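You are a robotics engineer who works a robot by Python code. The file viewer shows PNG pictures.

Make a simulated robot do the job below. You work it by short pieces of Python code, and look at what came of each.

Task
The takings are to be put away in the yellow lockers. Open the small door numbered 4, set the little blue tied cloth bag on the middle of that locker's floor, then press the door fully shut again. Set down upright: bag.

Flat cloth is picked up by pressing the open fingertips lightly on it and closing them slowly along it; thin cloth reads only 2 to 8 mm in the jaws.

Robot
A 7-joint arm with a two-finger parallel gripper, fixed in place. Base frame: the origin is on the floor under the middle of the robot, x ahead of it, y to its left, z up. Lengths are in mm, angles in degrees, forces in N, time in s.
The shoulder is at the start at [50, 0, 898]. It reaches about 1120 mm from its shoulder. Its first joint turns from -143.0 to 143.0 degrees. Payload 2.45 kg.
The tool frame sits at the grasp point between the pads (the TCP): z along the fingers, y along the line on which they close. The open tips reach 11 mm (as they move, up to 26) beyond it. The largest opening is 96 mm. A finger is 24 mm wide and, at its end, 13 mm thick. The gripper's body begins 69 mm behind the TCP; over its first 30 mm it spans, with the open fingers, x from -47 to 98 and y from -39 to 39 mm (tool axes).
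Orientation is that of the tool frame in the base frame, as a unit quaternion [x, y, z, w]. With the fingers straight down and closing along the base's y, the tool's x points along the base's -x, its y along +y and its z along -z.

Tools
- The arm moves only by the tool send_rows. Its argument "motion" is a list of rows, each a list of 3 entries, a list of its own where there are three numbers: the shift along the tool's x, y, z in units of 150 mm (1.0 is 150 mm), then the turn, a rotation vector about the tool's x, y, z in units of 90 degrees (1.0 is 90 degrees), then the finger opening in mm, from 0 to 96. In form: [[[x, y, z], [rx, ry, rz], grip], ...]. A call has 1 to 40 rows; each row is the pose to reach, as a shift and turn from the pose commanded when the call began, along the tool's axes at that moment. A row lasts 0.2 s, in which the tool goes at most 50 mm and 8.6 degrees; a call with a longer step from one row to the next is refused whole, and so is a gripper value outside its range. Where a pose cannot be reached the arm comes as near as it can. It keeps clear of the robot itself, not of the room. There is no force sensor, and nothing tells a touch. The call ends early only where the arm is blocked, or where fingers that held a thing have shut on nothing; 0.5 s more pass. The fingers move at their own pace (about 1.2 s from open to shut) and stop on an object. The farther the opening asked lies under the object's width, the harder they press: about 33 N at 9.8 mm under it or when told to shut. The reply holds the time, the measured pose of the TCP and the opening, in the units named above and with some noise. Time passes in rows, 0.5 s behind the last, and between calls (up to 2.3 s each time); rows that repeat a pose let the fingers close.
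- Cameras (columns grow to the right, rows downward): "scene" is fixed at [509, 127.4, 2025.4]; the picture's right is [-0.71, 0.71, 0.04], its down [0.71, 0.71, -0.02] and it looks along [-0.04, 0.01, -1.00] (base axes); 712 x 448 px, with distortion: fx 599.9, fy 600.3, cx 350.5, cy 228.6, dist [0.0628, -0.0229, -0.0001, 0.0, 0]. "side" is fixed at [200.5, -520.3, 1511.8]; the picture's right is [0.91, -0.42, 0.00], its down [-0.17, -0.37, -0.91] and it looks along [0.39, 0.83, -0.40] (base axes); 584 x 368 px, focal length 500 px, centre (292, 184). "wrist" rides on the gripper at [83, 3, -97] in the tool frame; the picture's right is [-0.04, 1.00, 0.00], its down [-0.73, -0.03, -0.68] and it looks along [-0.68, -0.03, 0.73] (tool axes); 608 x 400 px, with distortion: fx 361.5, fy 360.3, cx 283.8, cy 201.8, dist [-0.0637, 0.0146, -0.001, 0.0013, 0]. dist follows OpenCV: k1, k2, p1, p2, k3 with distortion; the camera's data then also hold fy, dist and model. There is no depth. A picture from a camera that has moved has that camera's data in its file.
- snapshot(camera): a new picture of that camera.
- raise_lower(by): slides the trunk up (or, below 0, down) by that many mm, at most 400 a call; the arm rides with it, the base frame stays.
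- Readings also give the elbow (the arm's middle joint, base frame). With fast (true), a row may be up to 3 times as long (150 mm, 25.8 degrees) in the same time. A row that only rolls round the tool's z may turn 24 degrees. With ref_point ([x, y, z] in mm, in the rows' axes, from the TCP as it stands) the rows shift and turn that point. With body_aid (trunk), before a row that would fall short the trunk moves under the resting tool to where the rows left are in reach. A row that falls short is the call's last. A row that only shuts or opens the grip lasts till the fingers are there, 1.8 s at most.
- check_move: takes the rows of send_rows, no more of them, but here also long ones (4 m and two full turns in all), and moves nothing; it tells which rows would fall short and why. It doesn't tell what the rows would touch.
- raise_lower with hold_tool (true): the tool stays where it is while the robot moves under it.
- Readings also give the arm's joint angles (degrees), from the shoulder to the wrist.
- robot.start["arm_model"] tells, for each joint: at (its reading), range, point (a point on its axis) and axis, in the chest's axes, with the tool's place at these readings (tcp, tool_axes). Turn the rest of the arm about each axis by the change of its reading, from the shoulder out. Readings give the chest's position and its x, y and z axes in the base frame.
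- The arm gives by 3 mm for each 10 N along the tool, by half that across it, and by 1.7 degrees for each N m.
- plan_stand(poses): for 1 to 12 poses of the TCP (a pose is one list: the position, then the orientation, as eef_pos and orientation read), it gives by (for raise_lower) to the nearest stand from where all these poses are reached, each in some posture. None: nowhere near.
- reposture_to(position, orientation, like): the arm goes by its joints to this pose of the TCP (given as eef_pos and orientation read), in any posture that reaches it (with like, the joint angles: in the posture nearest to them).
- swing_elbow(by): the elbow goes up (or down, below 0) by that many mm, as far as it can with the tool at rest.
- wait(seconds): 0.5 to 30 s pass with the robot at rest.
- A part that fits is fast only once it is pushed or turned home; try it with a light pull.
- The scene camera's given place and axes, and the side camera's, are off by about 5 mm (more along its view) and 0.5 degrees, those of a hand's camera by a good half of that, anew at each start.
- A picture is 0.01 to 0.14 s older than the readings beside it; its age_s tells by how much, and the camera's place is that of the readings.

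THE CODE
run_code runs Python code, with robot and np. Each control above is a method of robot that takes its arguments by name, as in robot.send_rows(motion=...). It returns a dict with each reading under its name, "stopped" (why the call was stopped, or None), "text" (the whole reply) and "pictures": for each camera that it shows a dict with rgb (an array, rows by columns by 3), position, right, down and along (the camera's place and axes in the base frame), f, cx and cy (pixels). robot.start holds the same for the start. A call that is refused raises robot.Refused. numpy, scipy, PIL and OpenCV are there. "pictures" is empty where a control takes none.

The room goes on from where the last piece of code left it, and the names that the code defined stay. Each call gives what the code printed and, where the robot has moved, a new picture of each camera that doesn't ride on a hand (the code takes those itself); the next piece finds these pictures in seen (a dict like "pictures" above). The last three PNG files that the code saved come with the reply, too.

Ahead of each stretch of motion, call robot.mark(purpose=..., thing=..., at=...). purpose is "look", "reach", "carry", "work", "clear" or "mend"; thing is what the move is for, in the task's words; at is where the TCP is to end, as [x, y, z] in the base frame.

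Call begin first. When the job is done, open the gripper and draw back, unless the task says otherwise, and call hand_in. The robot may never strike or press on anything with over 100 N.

Request:
begin()

```text
The code runs in /workdir/runs/start0.
time_s: 0.0
eef_pos: [210.9, 347.0, 1255.2]
orientation: [-0.001, 1.0, 0.0, 0.001]
finger_gap: 96.2
joint angles: [-57.4, 1.7, -3.8, 15.7, 8.1, 37.3, 61.1]
elbow: [100.5, 143.0, 1492.5]
trunk travel left (down, up): [-558.0, 82.0]
chest position: [-0.6, 0.0, 982.7]
chest axes: [[1.0, 0.0, 0.0], [0.0, 1.0, -0.0002], [0.0, 0.0002, 1.0]]
at 0 s; pictures: scene, side
```

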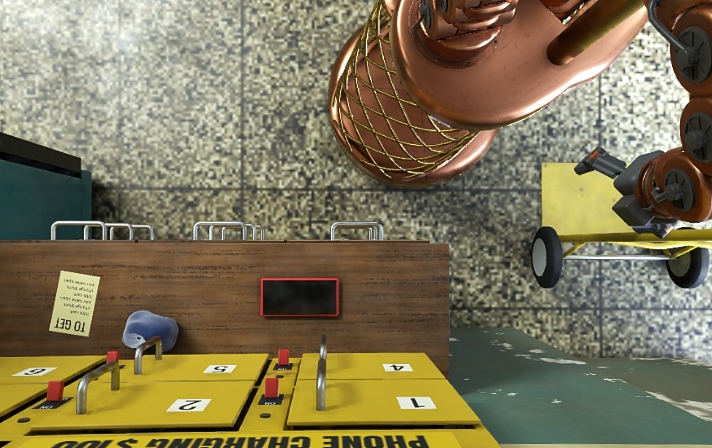

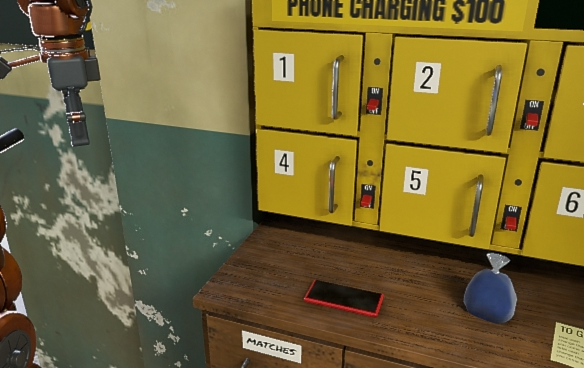

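```python
import json, cv2
from PIL import Image
s=robot.start
for k,v in s.items():
    if k!='pictures': print(k, v)
for k,p in s['pictures'].items():
    print(k,{a:b for a,b in p.items() if a!='rgb'})
def save(rgb,name,sc=2,box=None):
    im=Image.fromarray(np.asarray(rgb).astype(np.uint8))
    if box: im=im.crop(box)
    im=im.resize((int(im.width*sc),int(im.height*sc)),Image.LANCZOS); im.save(name)
save(s['pictures']['scene']['rgb'],'scene.png',2.5)
save(s['pictures']['side']['rgb'],'side.png',3)
w=robot.snapshot(camera='wrist')
print({a:b for a,b in w['pictures']['wrist'].items() if a!='rgb'})
save(w['pictures']['wrist']['rgb'],'wrist.png',2)
```

```text
stopped None
text time_s: 0.0
eef_pos: [210.9, 347.0, 1255.2]
orientation: [-0.001, 1.0, 0.0, 0.001]
finger_gap: 96.2
joint angles: [-57.4, 1.7, -3.8, 15.7, 8.1, 37.3, 61.1]
elbow: [100.5, 143.0, 1492.5]
trunk travel left (down, up): [-558.0, 82.0]
chest position: [-0.6, 0.0, 982.7]
chest axes: [[1.0, 0.0, 0.0], [0.0, 1.0, -0.0002], [0.0, 0.0002, 1.0]]
time_s 0.0
eef_pos [210.9, 347.0, 1255.2]
orientation [-0.001, 1.0, 0.0, 0.001]
finger_gap 96.2
joint angles [-57.4, 1.7, -3.8, 15.7, 8.1, 37.3, 61.1]
elbow [100.5, 143.0, 1492.5]
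trunk travel left (down, up) [-558.0, 82.0]
chest position [-0.6, 0.0, 982.7]
chest axes [[1.0, 0.0, 0.0], [0.0, 1.0, -0.0002], [0.0, 0.0002, 1.0]]
arm_model {'at': [-57.36, 1.75, -3.77, 15.66, 8.11, 37.29, 61.12], 'range': [[-141.0, 141.0], [-24.0, 37.0], [-36.0, 36.0], [-17.0, 37.0], [-164.0, 164.0], [-39.0, 39.0], [-172.0, 172.0]], 'point': [[50.0, -0.2, -84.9], [53.5, 5.2, 139.3], [56.5, 18.3, 278.0], [98.4, 143.1, 509.1], [129.6, 199.7, 535.0], [210.2, 345.7, 484.1], [210.2, 345.7, 424.1]], 'axis': [[0.0, 0.0002, -1.0], [-2.5264, 1.6179, 0.0004], [1.0741, 1.6772, -0.1824], [-3.3652, 2.0981, -0.5227], [0.4486, 0.8124, 0.3725], [-2.6263, 1.4501, 0.0006], [-0.0002, 0.0, -1.0]], 'slides': [False, False, False, False, False, False, False], 'tcp': [210.2, 345.7, 272.5], 'tool_axes': [[-1.0, 0.0005, 0.0002], [0.0005, 1.0, 0.0], [-0.0002, 0.0, -1.0]]}
scene {'position': array([ 509. ,  127.4, 2025.4]), 'right': array([-0.7066,  0.7067,  0.0361]), 'down': array([ 0.7063,  0.7075, -0.0247]), 'along': array([-0.043,  0.008, -0.999]), 'f': 599.9, 'cx': 350.5, 'cy': 228.6, 'fy': 600.3, 'dist': array([ 0.0628, -0.0229, -0.0001,  0.    ,  0.    ]), 'model': 'radial', 'age_s': 0.105}
wrist {'position': array([ 127.8,  349.3, 1353.5]), 'right': array([4.270e-02, 9.991e-01, 6.000e-04]), 'down': array([ 0.734 , -0.0318,  0.6785]), 'along': array([ 0.6778, -0.0286, -0.7346]), 'f': 361.5, 'cx': 283.8, 'cy': 201.8, 'fy': 360.3, 'dist': array([-0.0637,  0.0146, -0.001 ,  0.0013,  0.    ]), 'model': 'radial', 'age_s': 0.111}
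side {'position': array([ 200.5, -520.3, 1511.8]), 'right': array([ 0.9071, -0.4208,  0.    ]), 'down': array([-0.17  , -0.3665, -0.9148]), 'along': array([ 0.385 ,  0.8298, -0.404 ]), 'f': 500.3, 'cx': 292.0, 'cy': 184.0, 'age_s': 0.088}
{'position': array([ 127.8,  349.3, 1353.5]), 'right': array([4.270e-02, 9.991e-01, 6.000e-04]), 'down': array([ 0.734 , -0.0318,  0.6785]), 'along': array([ 0.6778, -0.0286, -0.7346]), 'f': 361.5, 'cx': 283.8, 'cy': 201.8, 'fy': 360.3, 'dist': array([-0.0637,  0.0146, -0.001 ,  0.0013,  0.    ]), 'model': 'radial', 'age_s': 0.111}
at 0 s; pictures: scene.png, side.png, wrist.png
```

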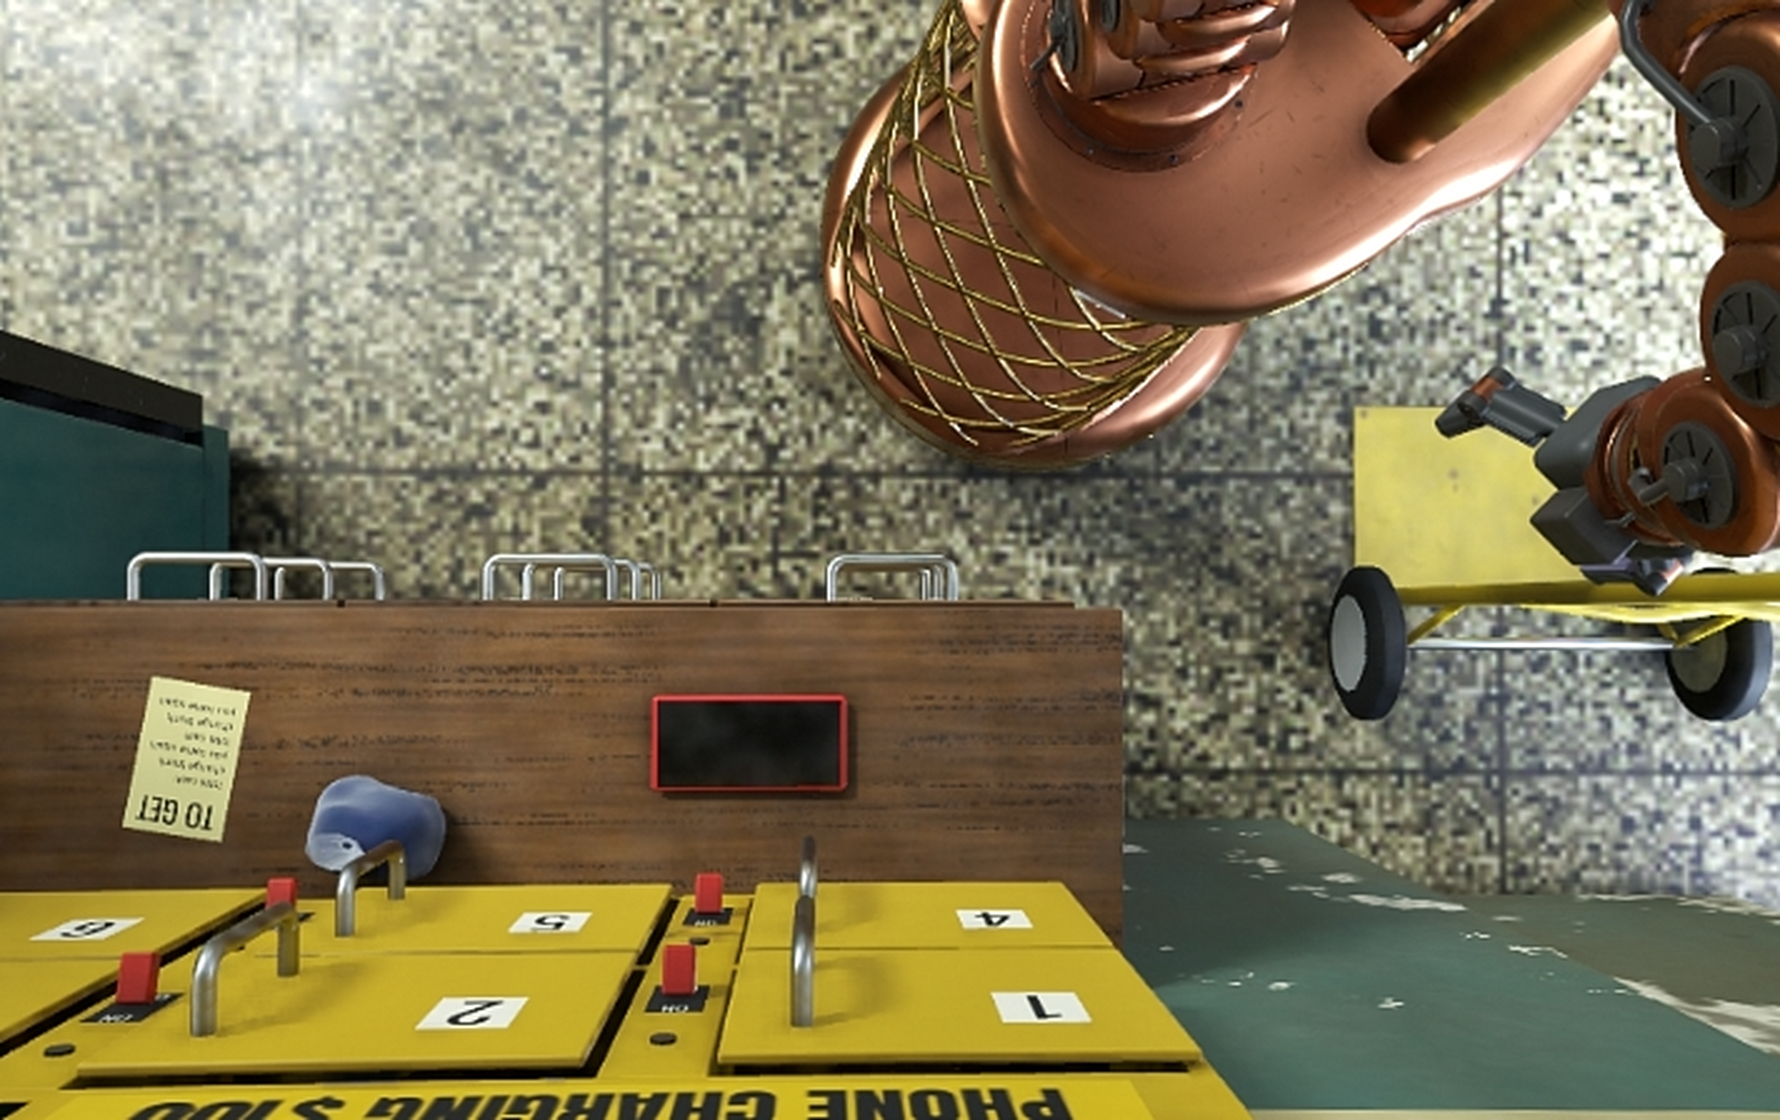

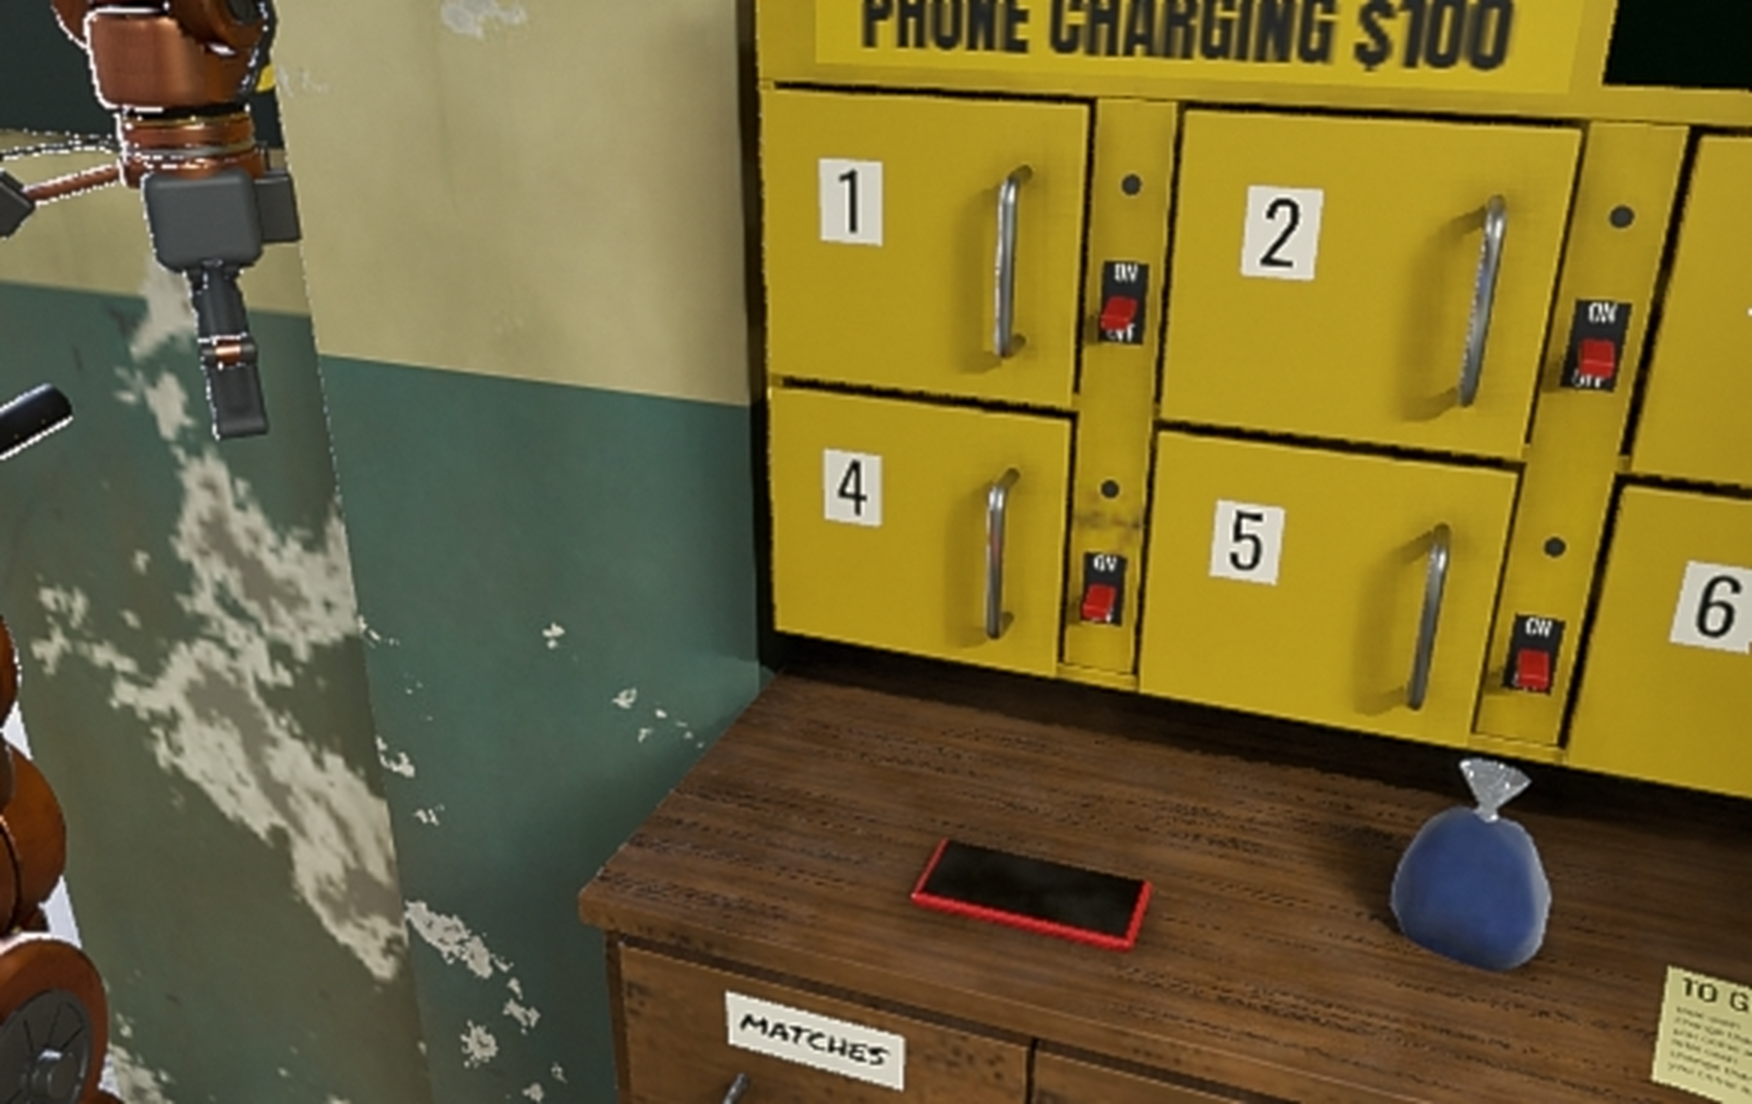

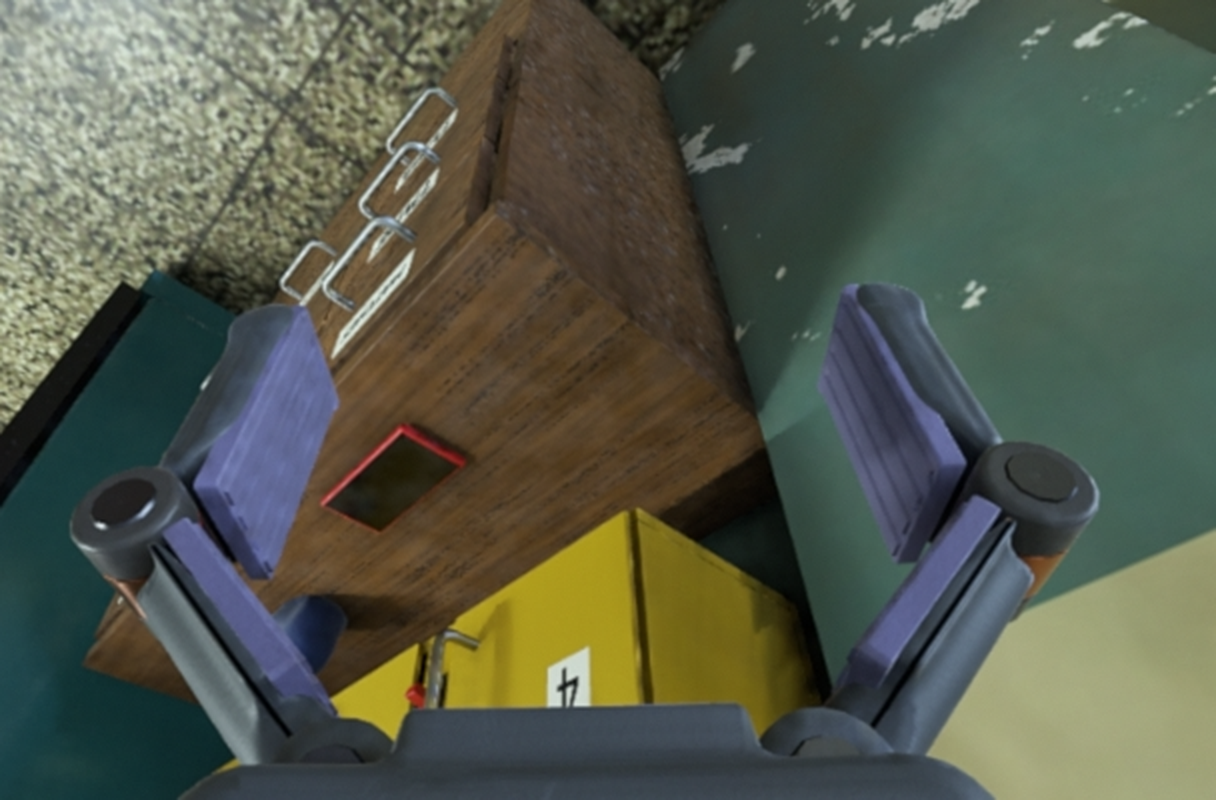

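```python
P0={k:dict(v) for k,v in s['pictures'].items()}
from PIL import ImageDraw
def grid(p,name,box,sc,step=10):
    im=Image.fromarray(np.asarray(p['rgb']).astype(np.uint8)).crop(box)
    im=im.resize((int(im.width*sc),int(im.height*sc)),Image.BICUBIC)
    d=ImageDraw.Draw(im)
    for x in range((box[0]//step+1)*step,box[2],step):
        X=(x-box[0]+.5)*sc; d.line([(X,0),(X,8)],fill=(0,255,255)); d.text((X+2,8),str(x),fill=(0,255,255))
        for y in range((box[1]//step+1)*step,box[3],step):
            Y=(y-box[1]+.5)*sc; d.ellipse([X-1,Y-1,X+1,Y+1],fill=(0,255,255))
    for y in range((box[1]//step+1)*step,box[3],step):
        Y=(y-box[1]+.5)*sc; d.line([(0,Y),(8,Y)],fill=(0,255,255)); d.text((10,Y-4),str(y),fill=(0,255,255))
    im.save(name)
def KD(p):
    K=np.array([[p['f'],0,p['cx']],[0,p.get('fy',p['f']),p['cy']],[0,0,1.]]); D=np.array(p.get('dist',np.zeros(5)),float)
    return K,D
def camR(p):
    R=np.array([p['right'],p['down'],p['along']],float).T
    U,_,V=np.linalg.svd(R); return U@V
def ray(p,uv):
    K,D=KD(p); x=cv2.undistortPoints(np.array([[uv]],float),K,D)[0,0]
    d=camR(p)@np.array([x[0],x[1],1]); return np.array(p['position'],float),d/np.linalg.norm(d)
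def proj(p,X):
    K,D=KD(p); X=np.atleast_2d(X).astype(float); Xc=(X-np.array(p['position']))@camR(p)
    return cv2.projectPoints(Xc,np.zeros(3),np.zeros(3),K,D)[0][:,0]
def tri(*obs):
    A=np.zeros((3,3));b=np.zeros(3);rs=[ray(p,uv) for p,uv in obs]
    for o,d in rs:
        M=np.eye(3)-np.outer(d,d);A+=M;b+=M@o
    X=np.linalg.solve(A,b)
    return X,[round(float(np.linalg.norm(np.cross(X-o,d))),1) for o,d in rs]
def hit(p,uv,n,c):
    o,d=ray(p,uv); n=np.array(n,float); return o+d*(c-n@o)/(n@d)
grid(P0['scene'],'a.png',(250,320,500,448),7)
grid(P0['side'],'b.png',(240,110,400,250),8)
grid(P0['wrist'],'c.png',(130,190,430,370),5)
```

```text
at 0 s; pictures: a.png, b.png, c.png
```

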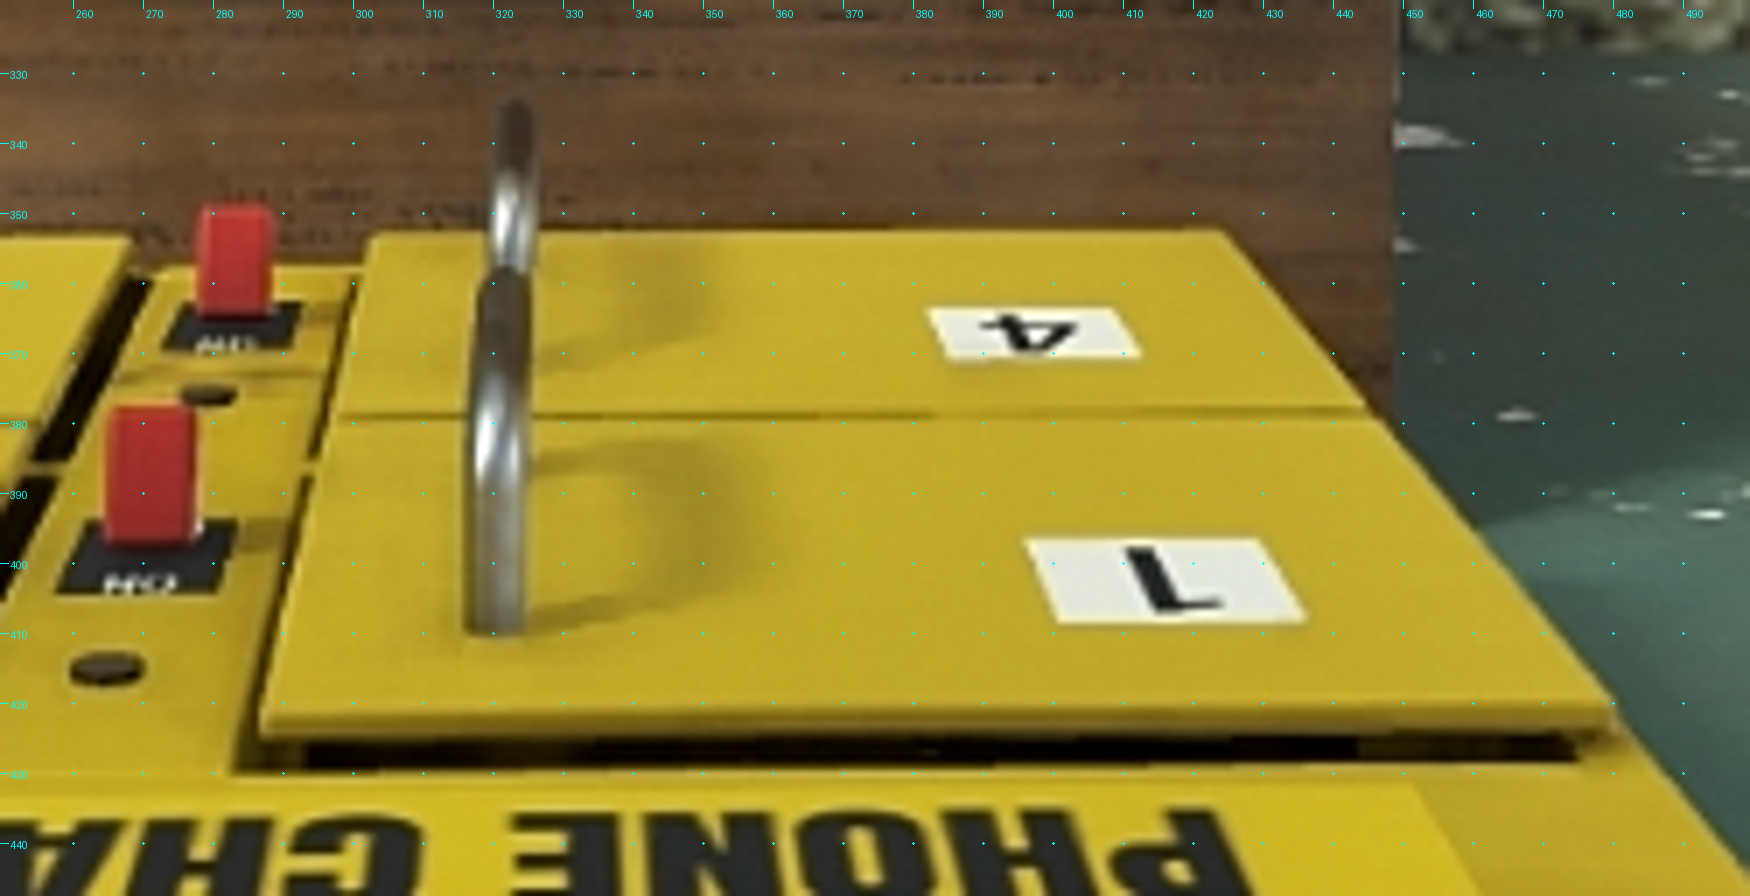

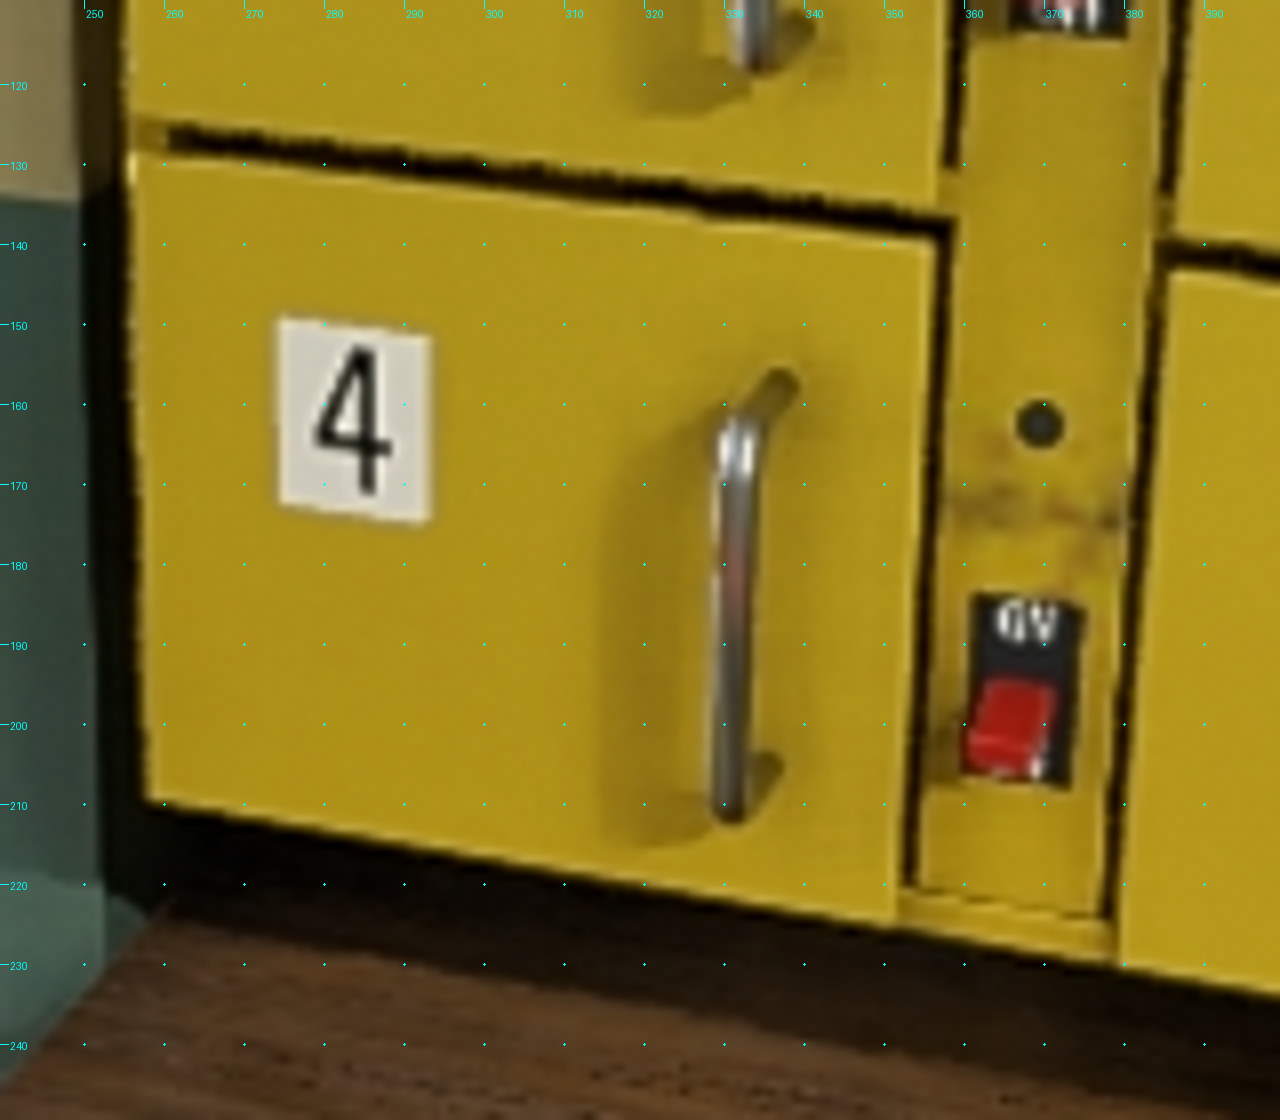

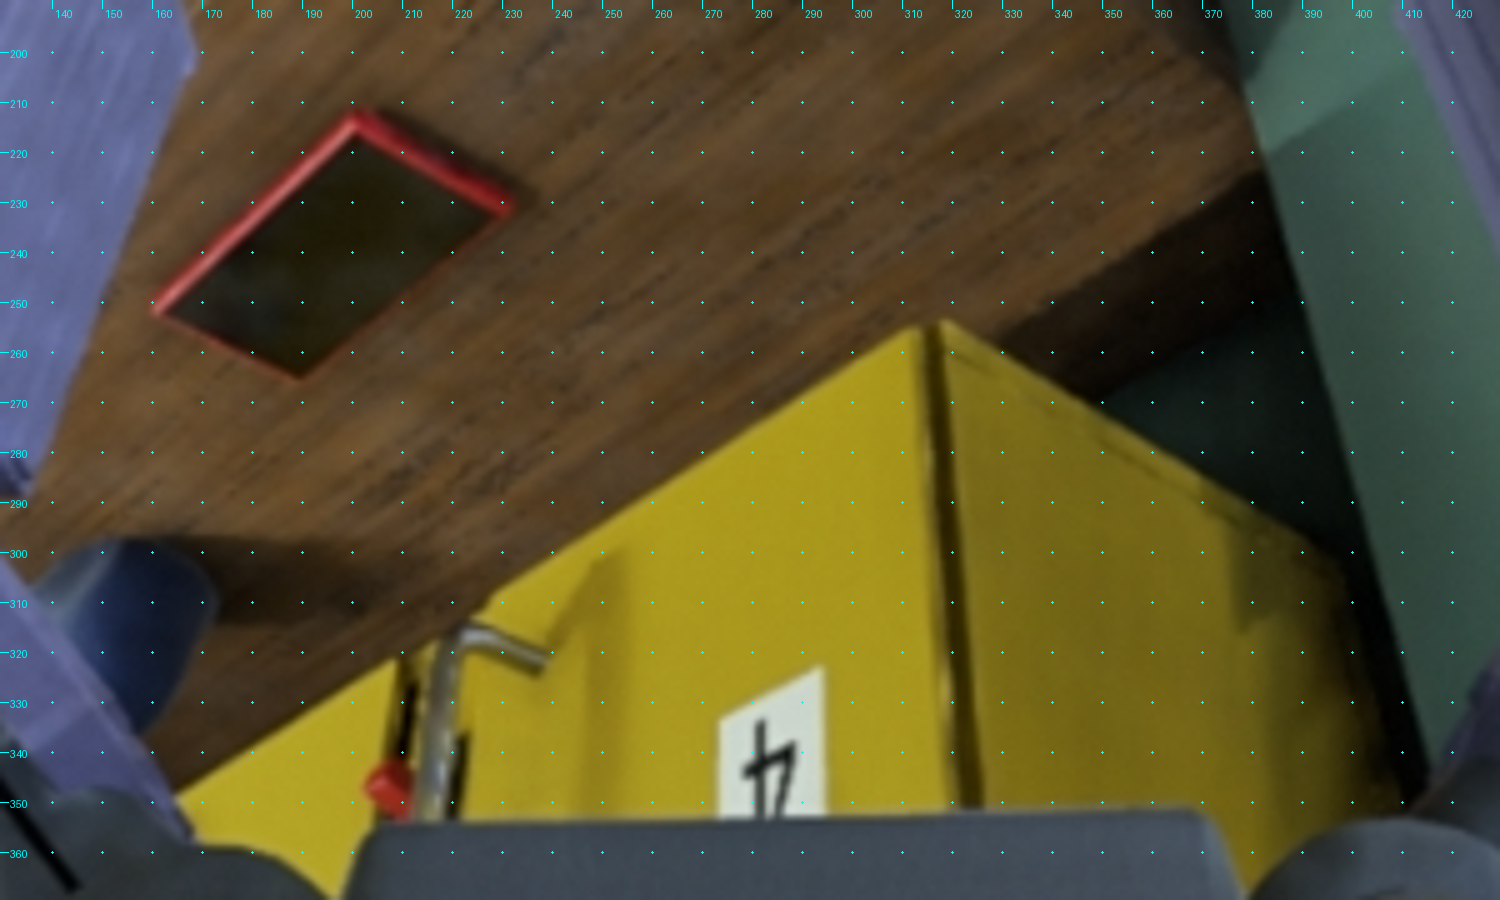

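```python
grid(P0['scene'],'a.png',(0,230,350,448),5)
grid(P0['side'],'b.png',(290,220,584,368),6)
grid(P0['side'],'c.png',(240,10,584,260),5)
```

```text
at 0 s; pictures: a.png, b.png, c.png
```

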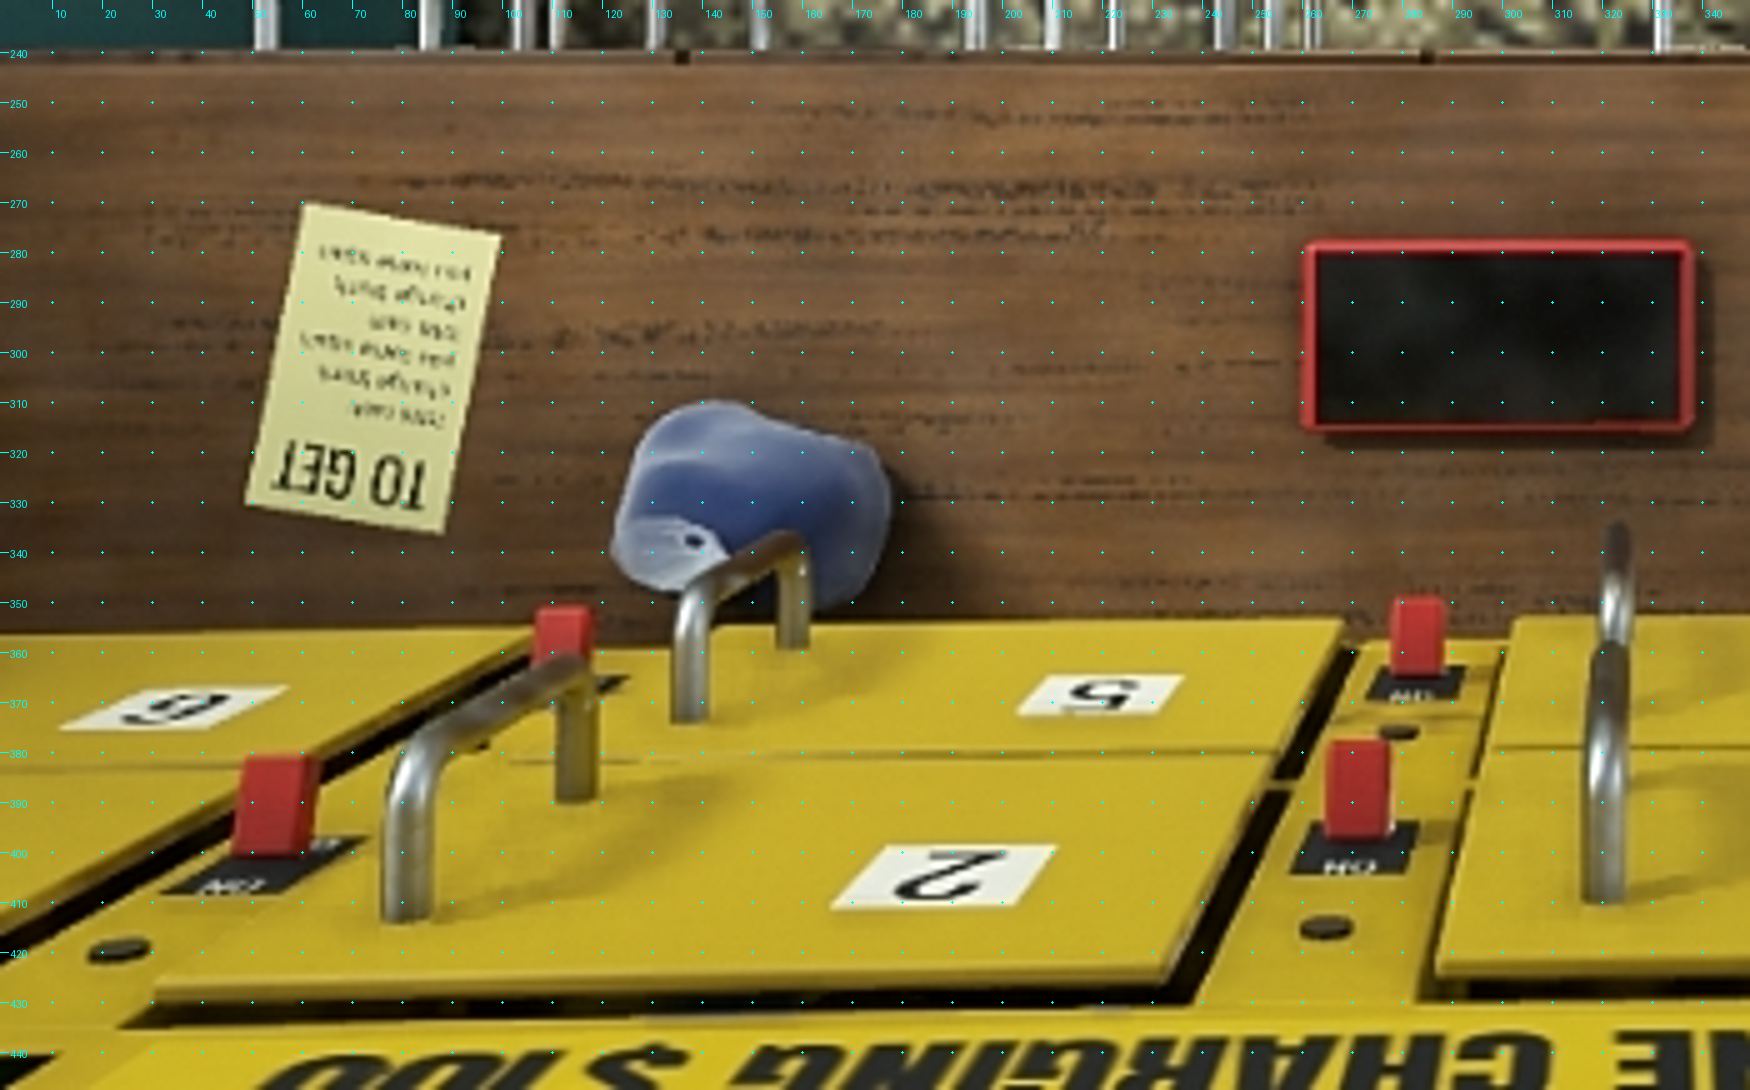

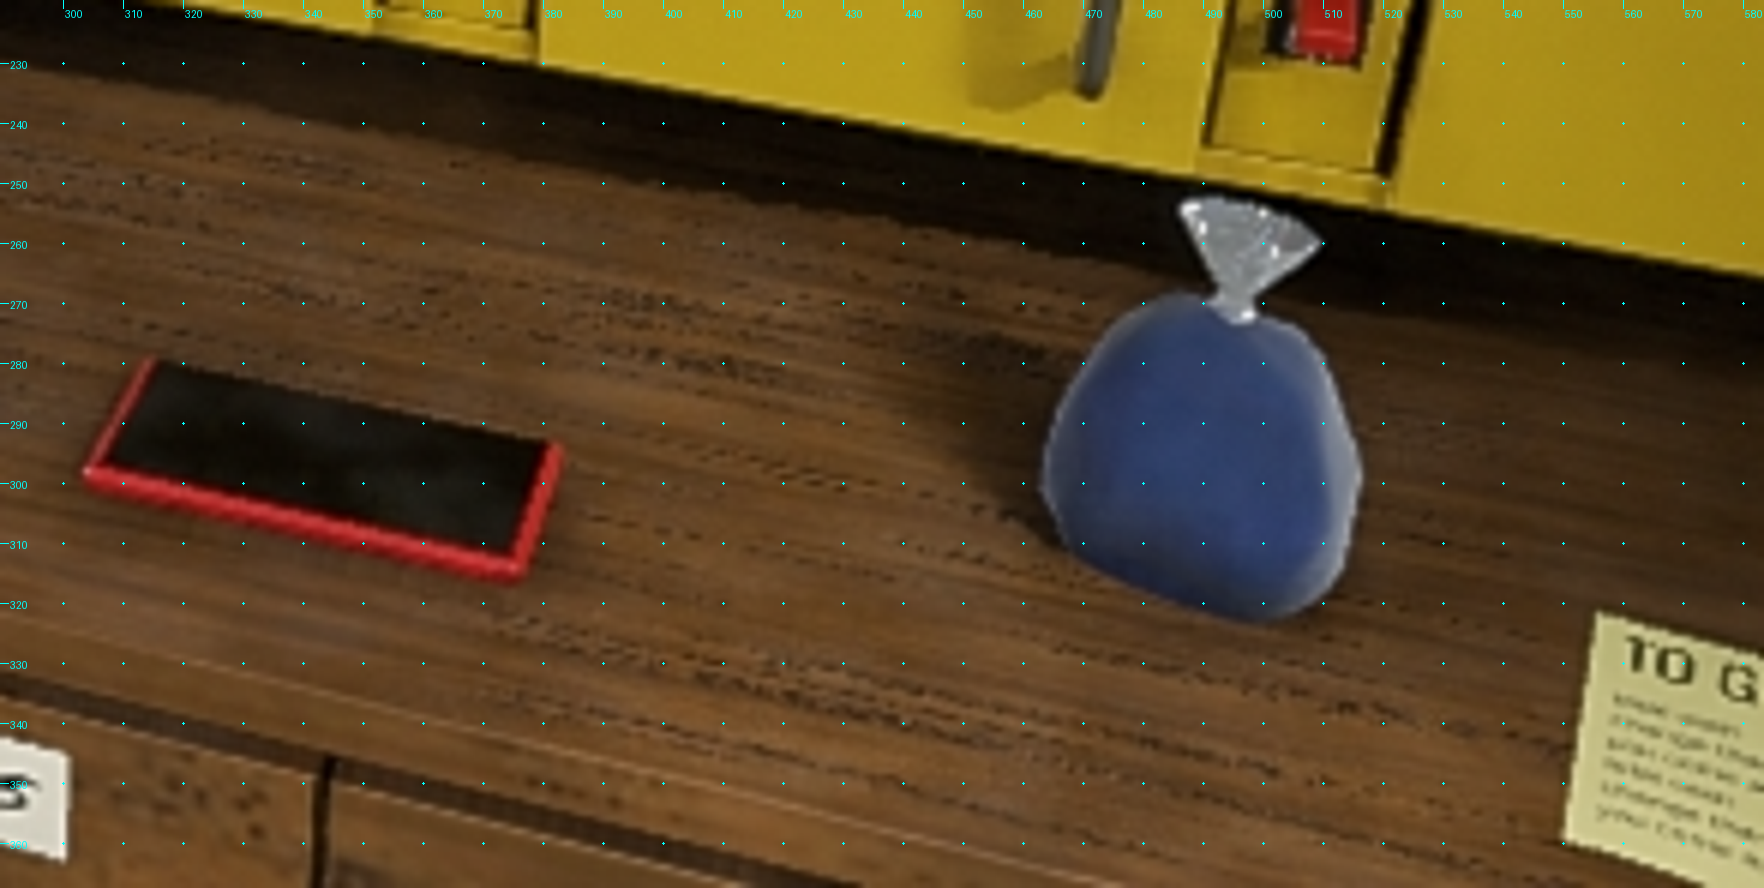

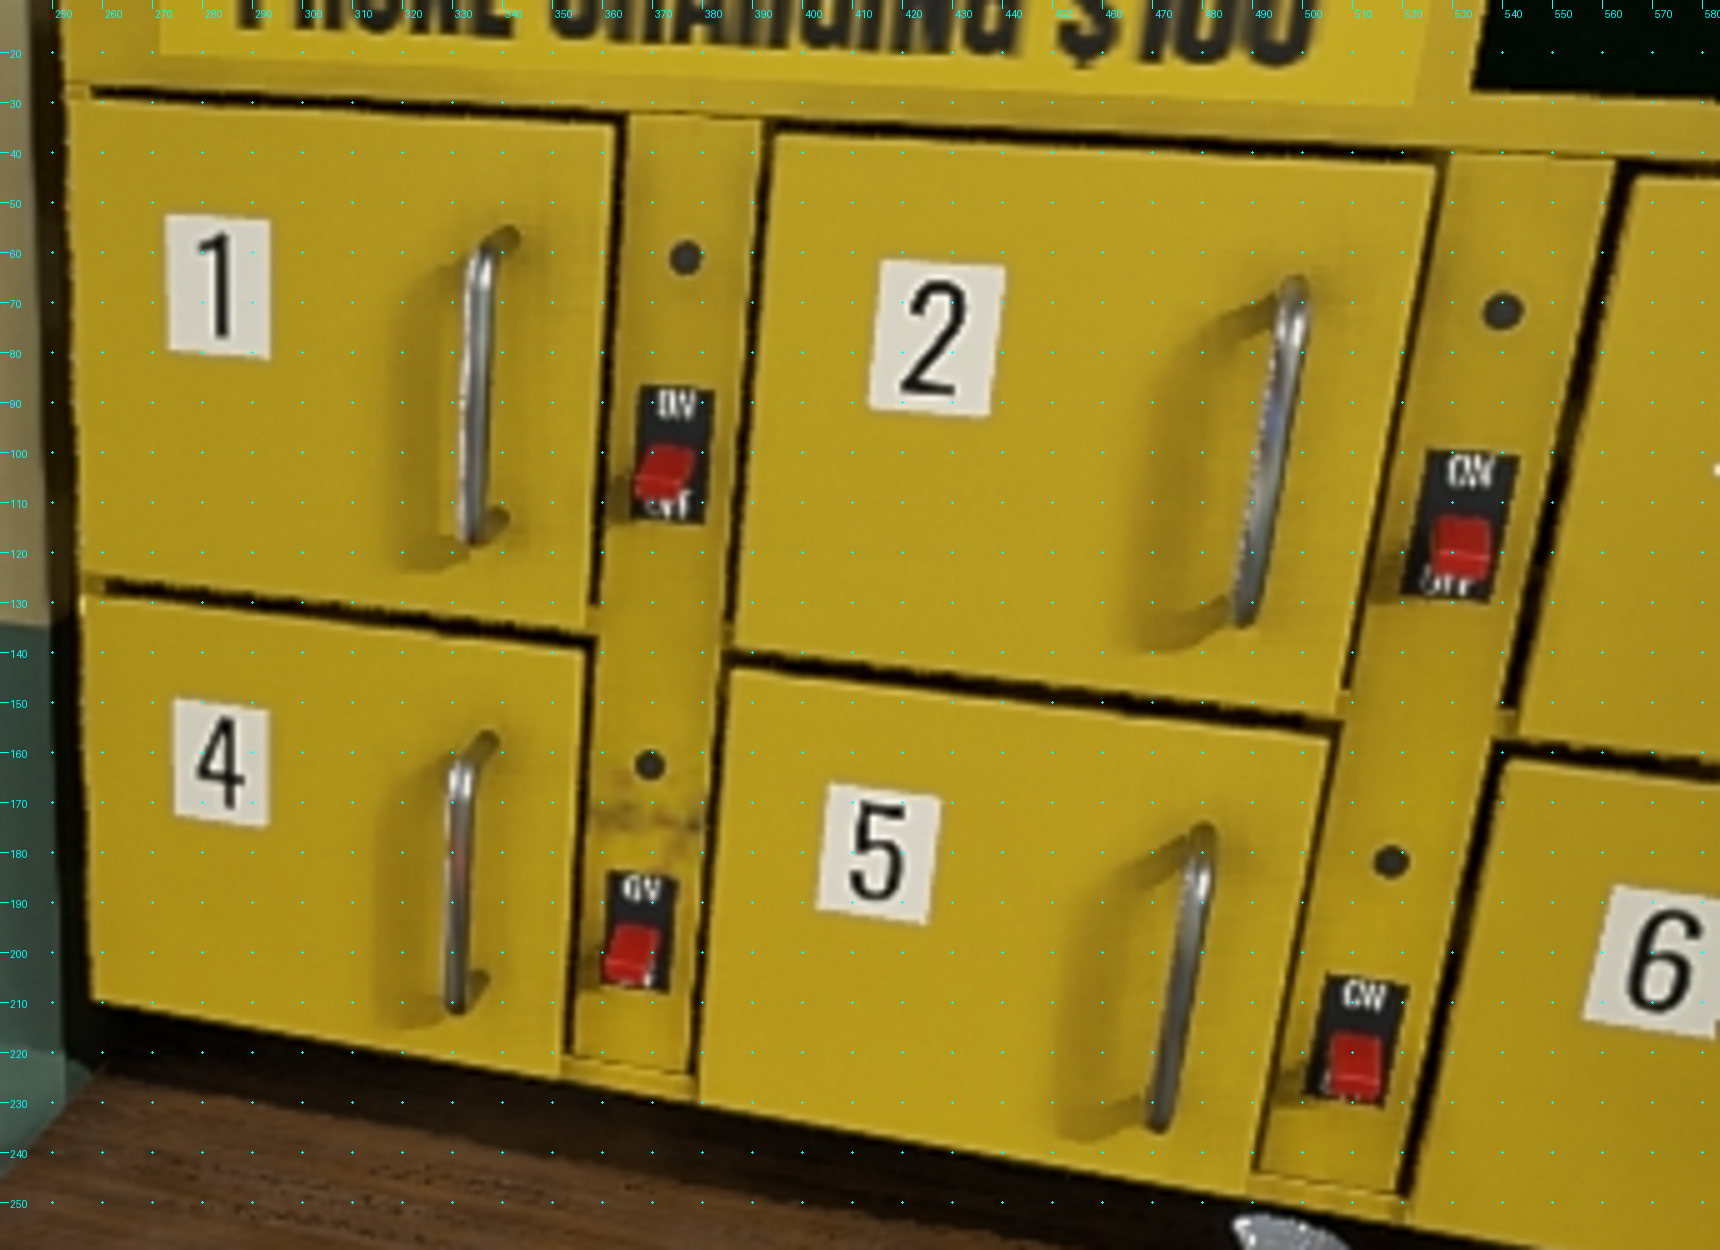

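```python
np.set_printoptions(precision=1,suppress=True,linewidth=160)
from scipy.spatial.transform import Rotation as Rot, Slerp
from scipy.optimize import least_squares
U=np.array([1,-1,0])/2**.5; N=np.array([1,1,0])/2**.5; Z=np.array([0,0,1.])
L=np.array([U,N,Z]) # local = L@X
obs={
'd4_bl':{'scene':(424.5,352.3),'side':(257.6,209.5),'w0':(312,254.5)},
'd4_br':{'scene':(302.2,352.8),'side':(351.3,224.8)},
'd4_tl':{'scene':(444.3,377.5),'side':(255.5,128.6)},
'd4_tr':{'scene':(296.5,378.3),'side':(356.3,139.8)},
'l4_bl':{'scene':(408.5,363.3),'side':(274.3,172.3),'w0':(294,322.5)},
'l4_br':{'scene':(381.7,363.4),'side':(293.3,175),'w0':(273.3,333.3)},
'l4_tl':{'scene':(412.8,370.5),'side':(274,149)},
'l4_tr':{'scene':(384.8,370.7),'side':(293.4,151.4)},
'l1_bl':{'scene':(429.3,396.4),'side':(272.8,79.3)},
'l1_br':{'scene':(395.6,396.3),'side':(293.5,81.3)},
'l1_tl':{'scene':(436.4,408.3),'side':(272.4,52.2)},
'l1_tr':{'scene':(400.7,408.5),'side':(293.6,53.5)},
'd1_tr':{'scene':(286.6,421.3),'side':(362.3,35)},
'd1_tl':{'scene':(480,420),'side':(253,29.3)},
'l2_bl':{'scene':(211.2,398.4),'side':(413,91.2)},
'l2_br':{'scene':(176.8,398.6),'side':(437.3,93)},
'l2_tl':{'scene':(202.3,410.6),'side':(415.6,61.3)},
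'l2_tr':{'scene':(165.3,411.2),'side':(440.8,62.6)},
'l5_bl':{'scene':(236.5,364.4),'side':(402.6,191.2)},
'l5_br':{'scene':(208.8,364.6),'side':(424.8,194.6)},
'l5_tl':{'scene':(231.2,372.2),'side':(405.3,166)},
'l5_tr':{'scene':(202.4,372.5),'side':(427.9,168.8)},
'l6_bl':{'scene':(57.5,366.6),'side':(555.8,213.4)},
'l6_tl':{'scene':(42,374.9),'side':(562.3,186.4)},
'dot1':{'scene':(264.8,414.8),'side':(376.5,61)},
'dot4':{'scene':(279.3,375.8),'side':(369.4,162.5)},
'dot2':{'scene':(23.3,419.4),'side':(540,71.7)},
'd2_tr':{'scene':(31,427),'side':(526.6,43.2)},
'ph_fl':{'scene':(335.5,280),'side':(307.3,296.6),'w0':(201,217)},
'ph_fr':{'scene':(262.7,280),'side':(374,311.6),'w0':(163.3,252)},
'ph_bl':{'scene':(335.3,314.2),'side':(315.8,279.2),'w0':(229,232.7)},
'ph_br':{'scene':(262.5,314.2),'side':(380.5,293),'w0':(189.5,264.6)},
'pap_tl':{'scene':(88.2,336.4),'side':(555.5,321.2)},
'pap_bl':{'scene':(99.8,276.7),'side':(549.8,359.6)},
'ctr':{'scene':(448.5,243.3),'side':(193,296.5),'w0':(248.5,104.5)},
'h4_lo':{'side':(335.3,205.8),'w0':(238,322.3)},
'h5_up':{'side':(480,176.3),'scene':(137.5,373.5)},
'h2_up':{'side':(498.3,67.2),'scene':(81,413.3)},
'h1_up':{'side':(341,57),'scene':(320.2,409.5)},
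'neck':{'side':(495.3,270),'scene':(139.5,337)},
}
cams={'scene':P0['scene'],'side':P0['side'],'w0':P0['wrist']}
for k,o in obs.items():
    X,e=tri(*[(cams[c],uv) for c,uv in o.items()]); print(k,X,L@X,e)
```

```text
d4_bl [ 527.7  368.5 1033.6] [ 112.5  633.7 1033.6] [4.5, 5.1, 3.8]
d4_br [ 668.5  220.6 1040. ] [ 316.7  628.7 1040. ] [4.0, 4.0]
d4_tl [ 528.8  363.4 1215.5] [ 117.   630.8 1215.5] [2.7, 2.7]
d4_tr [ 670.   222.  1215.4] [ 316.8  630.7 1215.4] [4.3, 4.3]
l4_bl [ 555.3  341.  1123.1] [ 151.5  633.8 1123.1] [4.7, 5.9, 4.0]
l4_br [ 584.   312.5 1122.8] [ 192.   633.9 1122.8] [4.9, 6.2, 4.1]
l4_tl [ 554.7  335.5 1178.3] [ 155.   629.5 1178.3] [3.5, 3.5]
l4_tr [ 583.1  307.4 1178.2] [ 194.9  629.7 1178.2] [4.0, 4.0]
l1_bl [ 555.3  336.8 1314.8] [ 154.5  630.8 1314.8] [3.3, 3.3]
l1_br [ 583.7  308.4 1314. ] [ 194.7  630.8 1314. ] [3.8, 3.8]
l1_tl [ 555.7  336.9 1364. ] [ 154.7  631.1 1364. ] [3.0, 3.0]
l1_tr [ 584.1  308.8 1363.8] [ 194.7  631.4 1363.8] [3.8, 3.8]
d1_tr [ 671.6  223.5 1400.3] [ 316.8  633.  1400.3] [4.2, 4.2]
d1_tl [ 530.   364.9 1402.4] [ 116.7  632.8 1402.4] [3.1, 3.1]
l2_bl [ 735.9  156.  1312.5] [ 410.1  630.7 1312.5] [3.9, 3.9]
l2_br [ 763.6  127.6 1312.6] [ 449.7  630.2 1312.6] [4.2, 4.2]
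l2_tl [ 735.7  156.4 1362.4] [ 409.7  630.8 1362.4] [3.7, 3.7]
l2_tr [ 763.8  128.2 1362.4] [ 449.5  630.7 1362.4] [4.3, 4.3]
l5_bl [ 734.   155.2 1127.1] [ 409.3  628.7 1127.1] [3.9, 3.9]
l5_br [ 762.2  126.6 1126.7] [ 449.5  628.5 1126.7] [3.7, 3.7]
l5_tl [ 734.6  155.8 1176.6] [ 409.3  629.6 1176.6] [4.2, 4.2]
l5_tr [ 762.5  127.6 1176.6] [ 448.9  629.4 1176.6] [4.3, 4.3]
l6_bl [ 913.7  -26.2 1126.4] [ 664.6  627.6 1126.4] [3.7, 3.7]
l6_tl [ 914.3  -25.1 1175.2] [ 664.3  628.8 1175.2] [4.4, 4.4]
dot1 [ 693.7  208.3 1357.9] [ 343.2  637.9 1357.9] [3.9, 3.9]
dot4 [ 692.5  207.6 1172.1] [ 342.9  636.4 1172.1] [4.0, 4.0]
dot2 [ 874.1   27.2 1356.2] [ 598.9  637.3 1356.2] [4.0, 4.0]
d2_tr [ 852.1   43.7 1398.1] [ 571.6  633.4 1398.1] [4.6, 4.6]
ph_fl [553.9 186.3 924.5] [259.9 523.4 924.5] [7.0, 6.5, 4.8]
ph_fr [646.4  93.9 923.1] [390.7 523.5 923.1] [7.0, 5.6, 5.9]
ph_bl [596.  229.5 924.7] [259.2 583.7 924.7] [4.8, 5.5, 3.7]
ph_br [689.3 136.3 922.4] [391.  583.8 922.4] [5.3, 6.1, 4.8]
pap_tl [931.9 -61.2 921.4] [702.3 615.7 921.4] [3.9, 3.9]
pap_bl [ 844.1 -123.4  919.7] [684.1 509.6 919.7] [3.5, 3.5]
ctr [356.4 288.5 916.7] [ 48.  456.  916.7] [6.3, 7.1, 5.2]
h4_lo [ 654.   254.4 1067.1] [ 282.6  642.3 1067.1] [2.5, 2.5]
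h5_up [ 824.9   65.3 1174.8] [ 537.1  629.5 1174.8] [3.9, 3.9]
h2_up [ 826.6   66.2 1360.4] [ 537.7  631.3 1360.4] [3.9, 3.9]
h1_up [ 646.4  247.1 1362.3] [ 282.4  631.8 1362.3] [3.5, 3.5]
neck [ 842.1   12.9 1010.7] [ 586.3  604.6 1010.7] [4.6, 4.6]
at 0 s; pictures: none, as the robot has not moved
```

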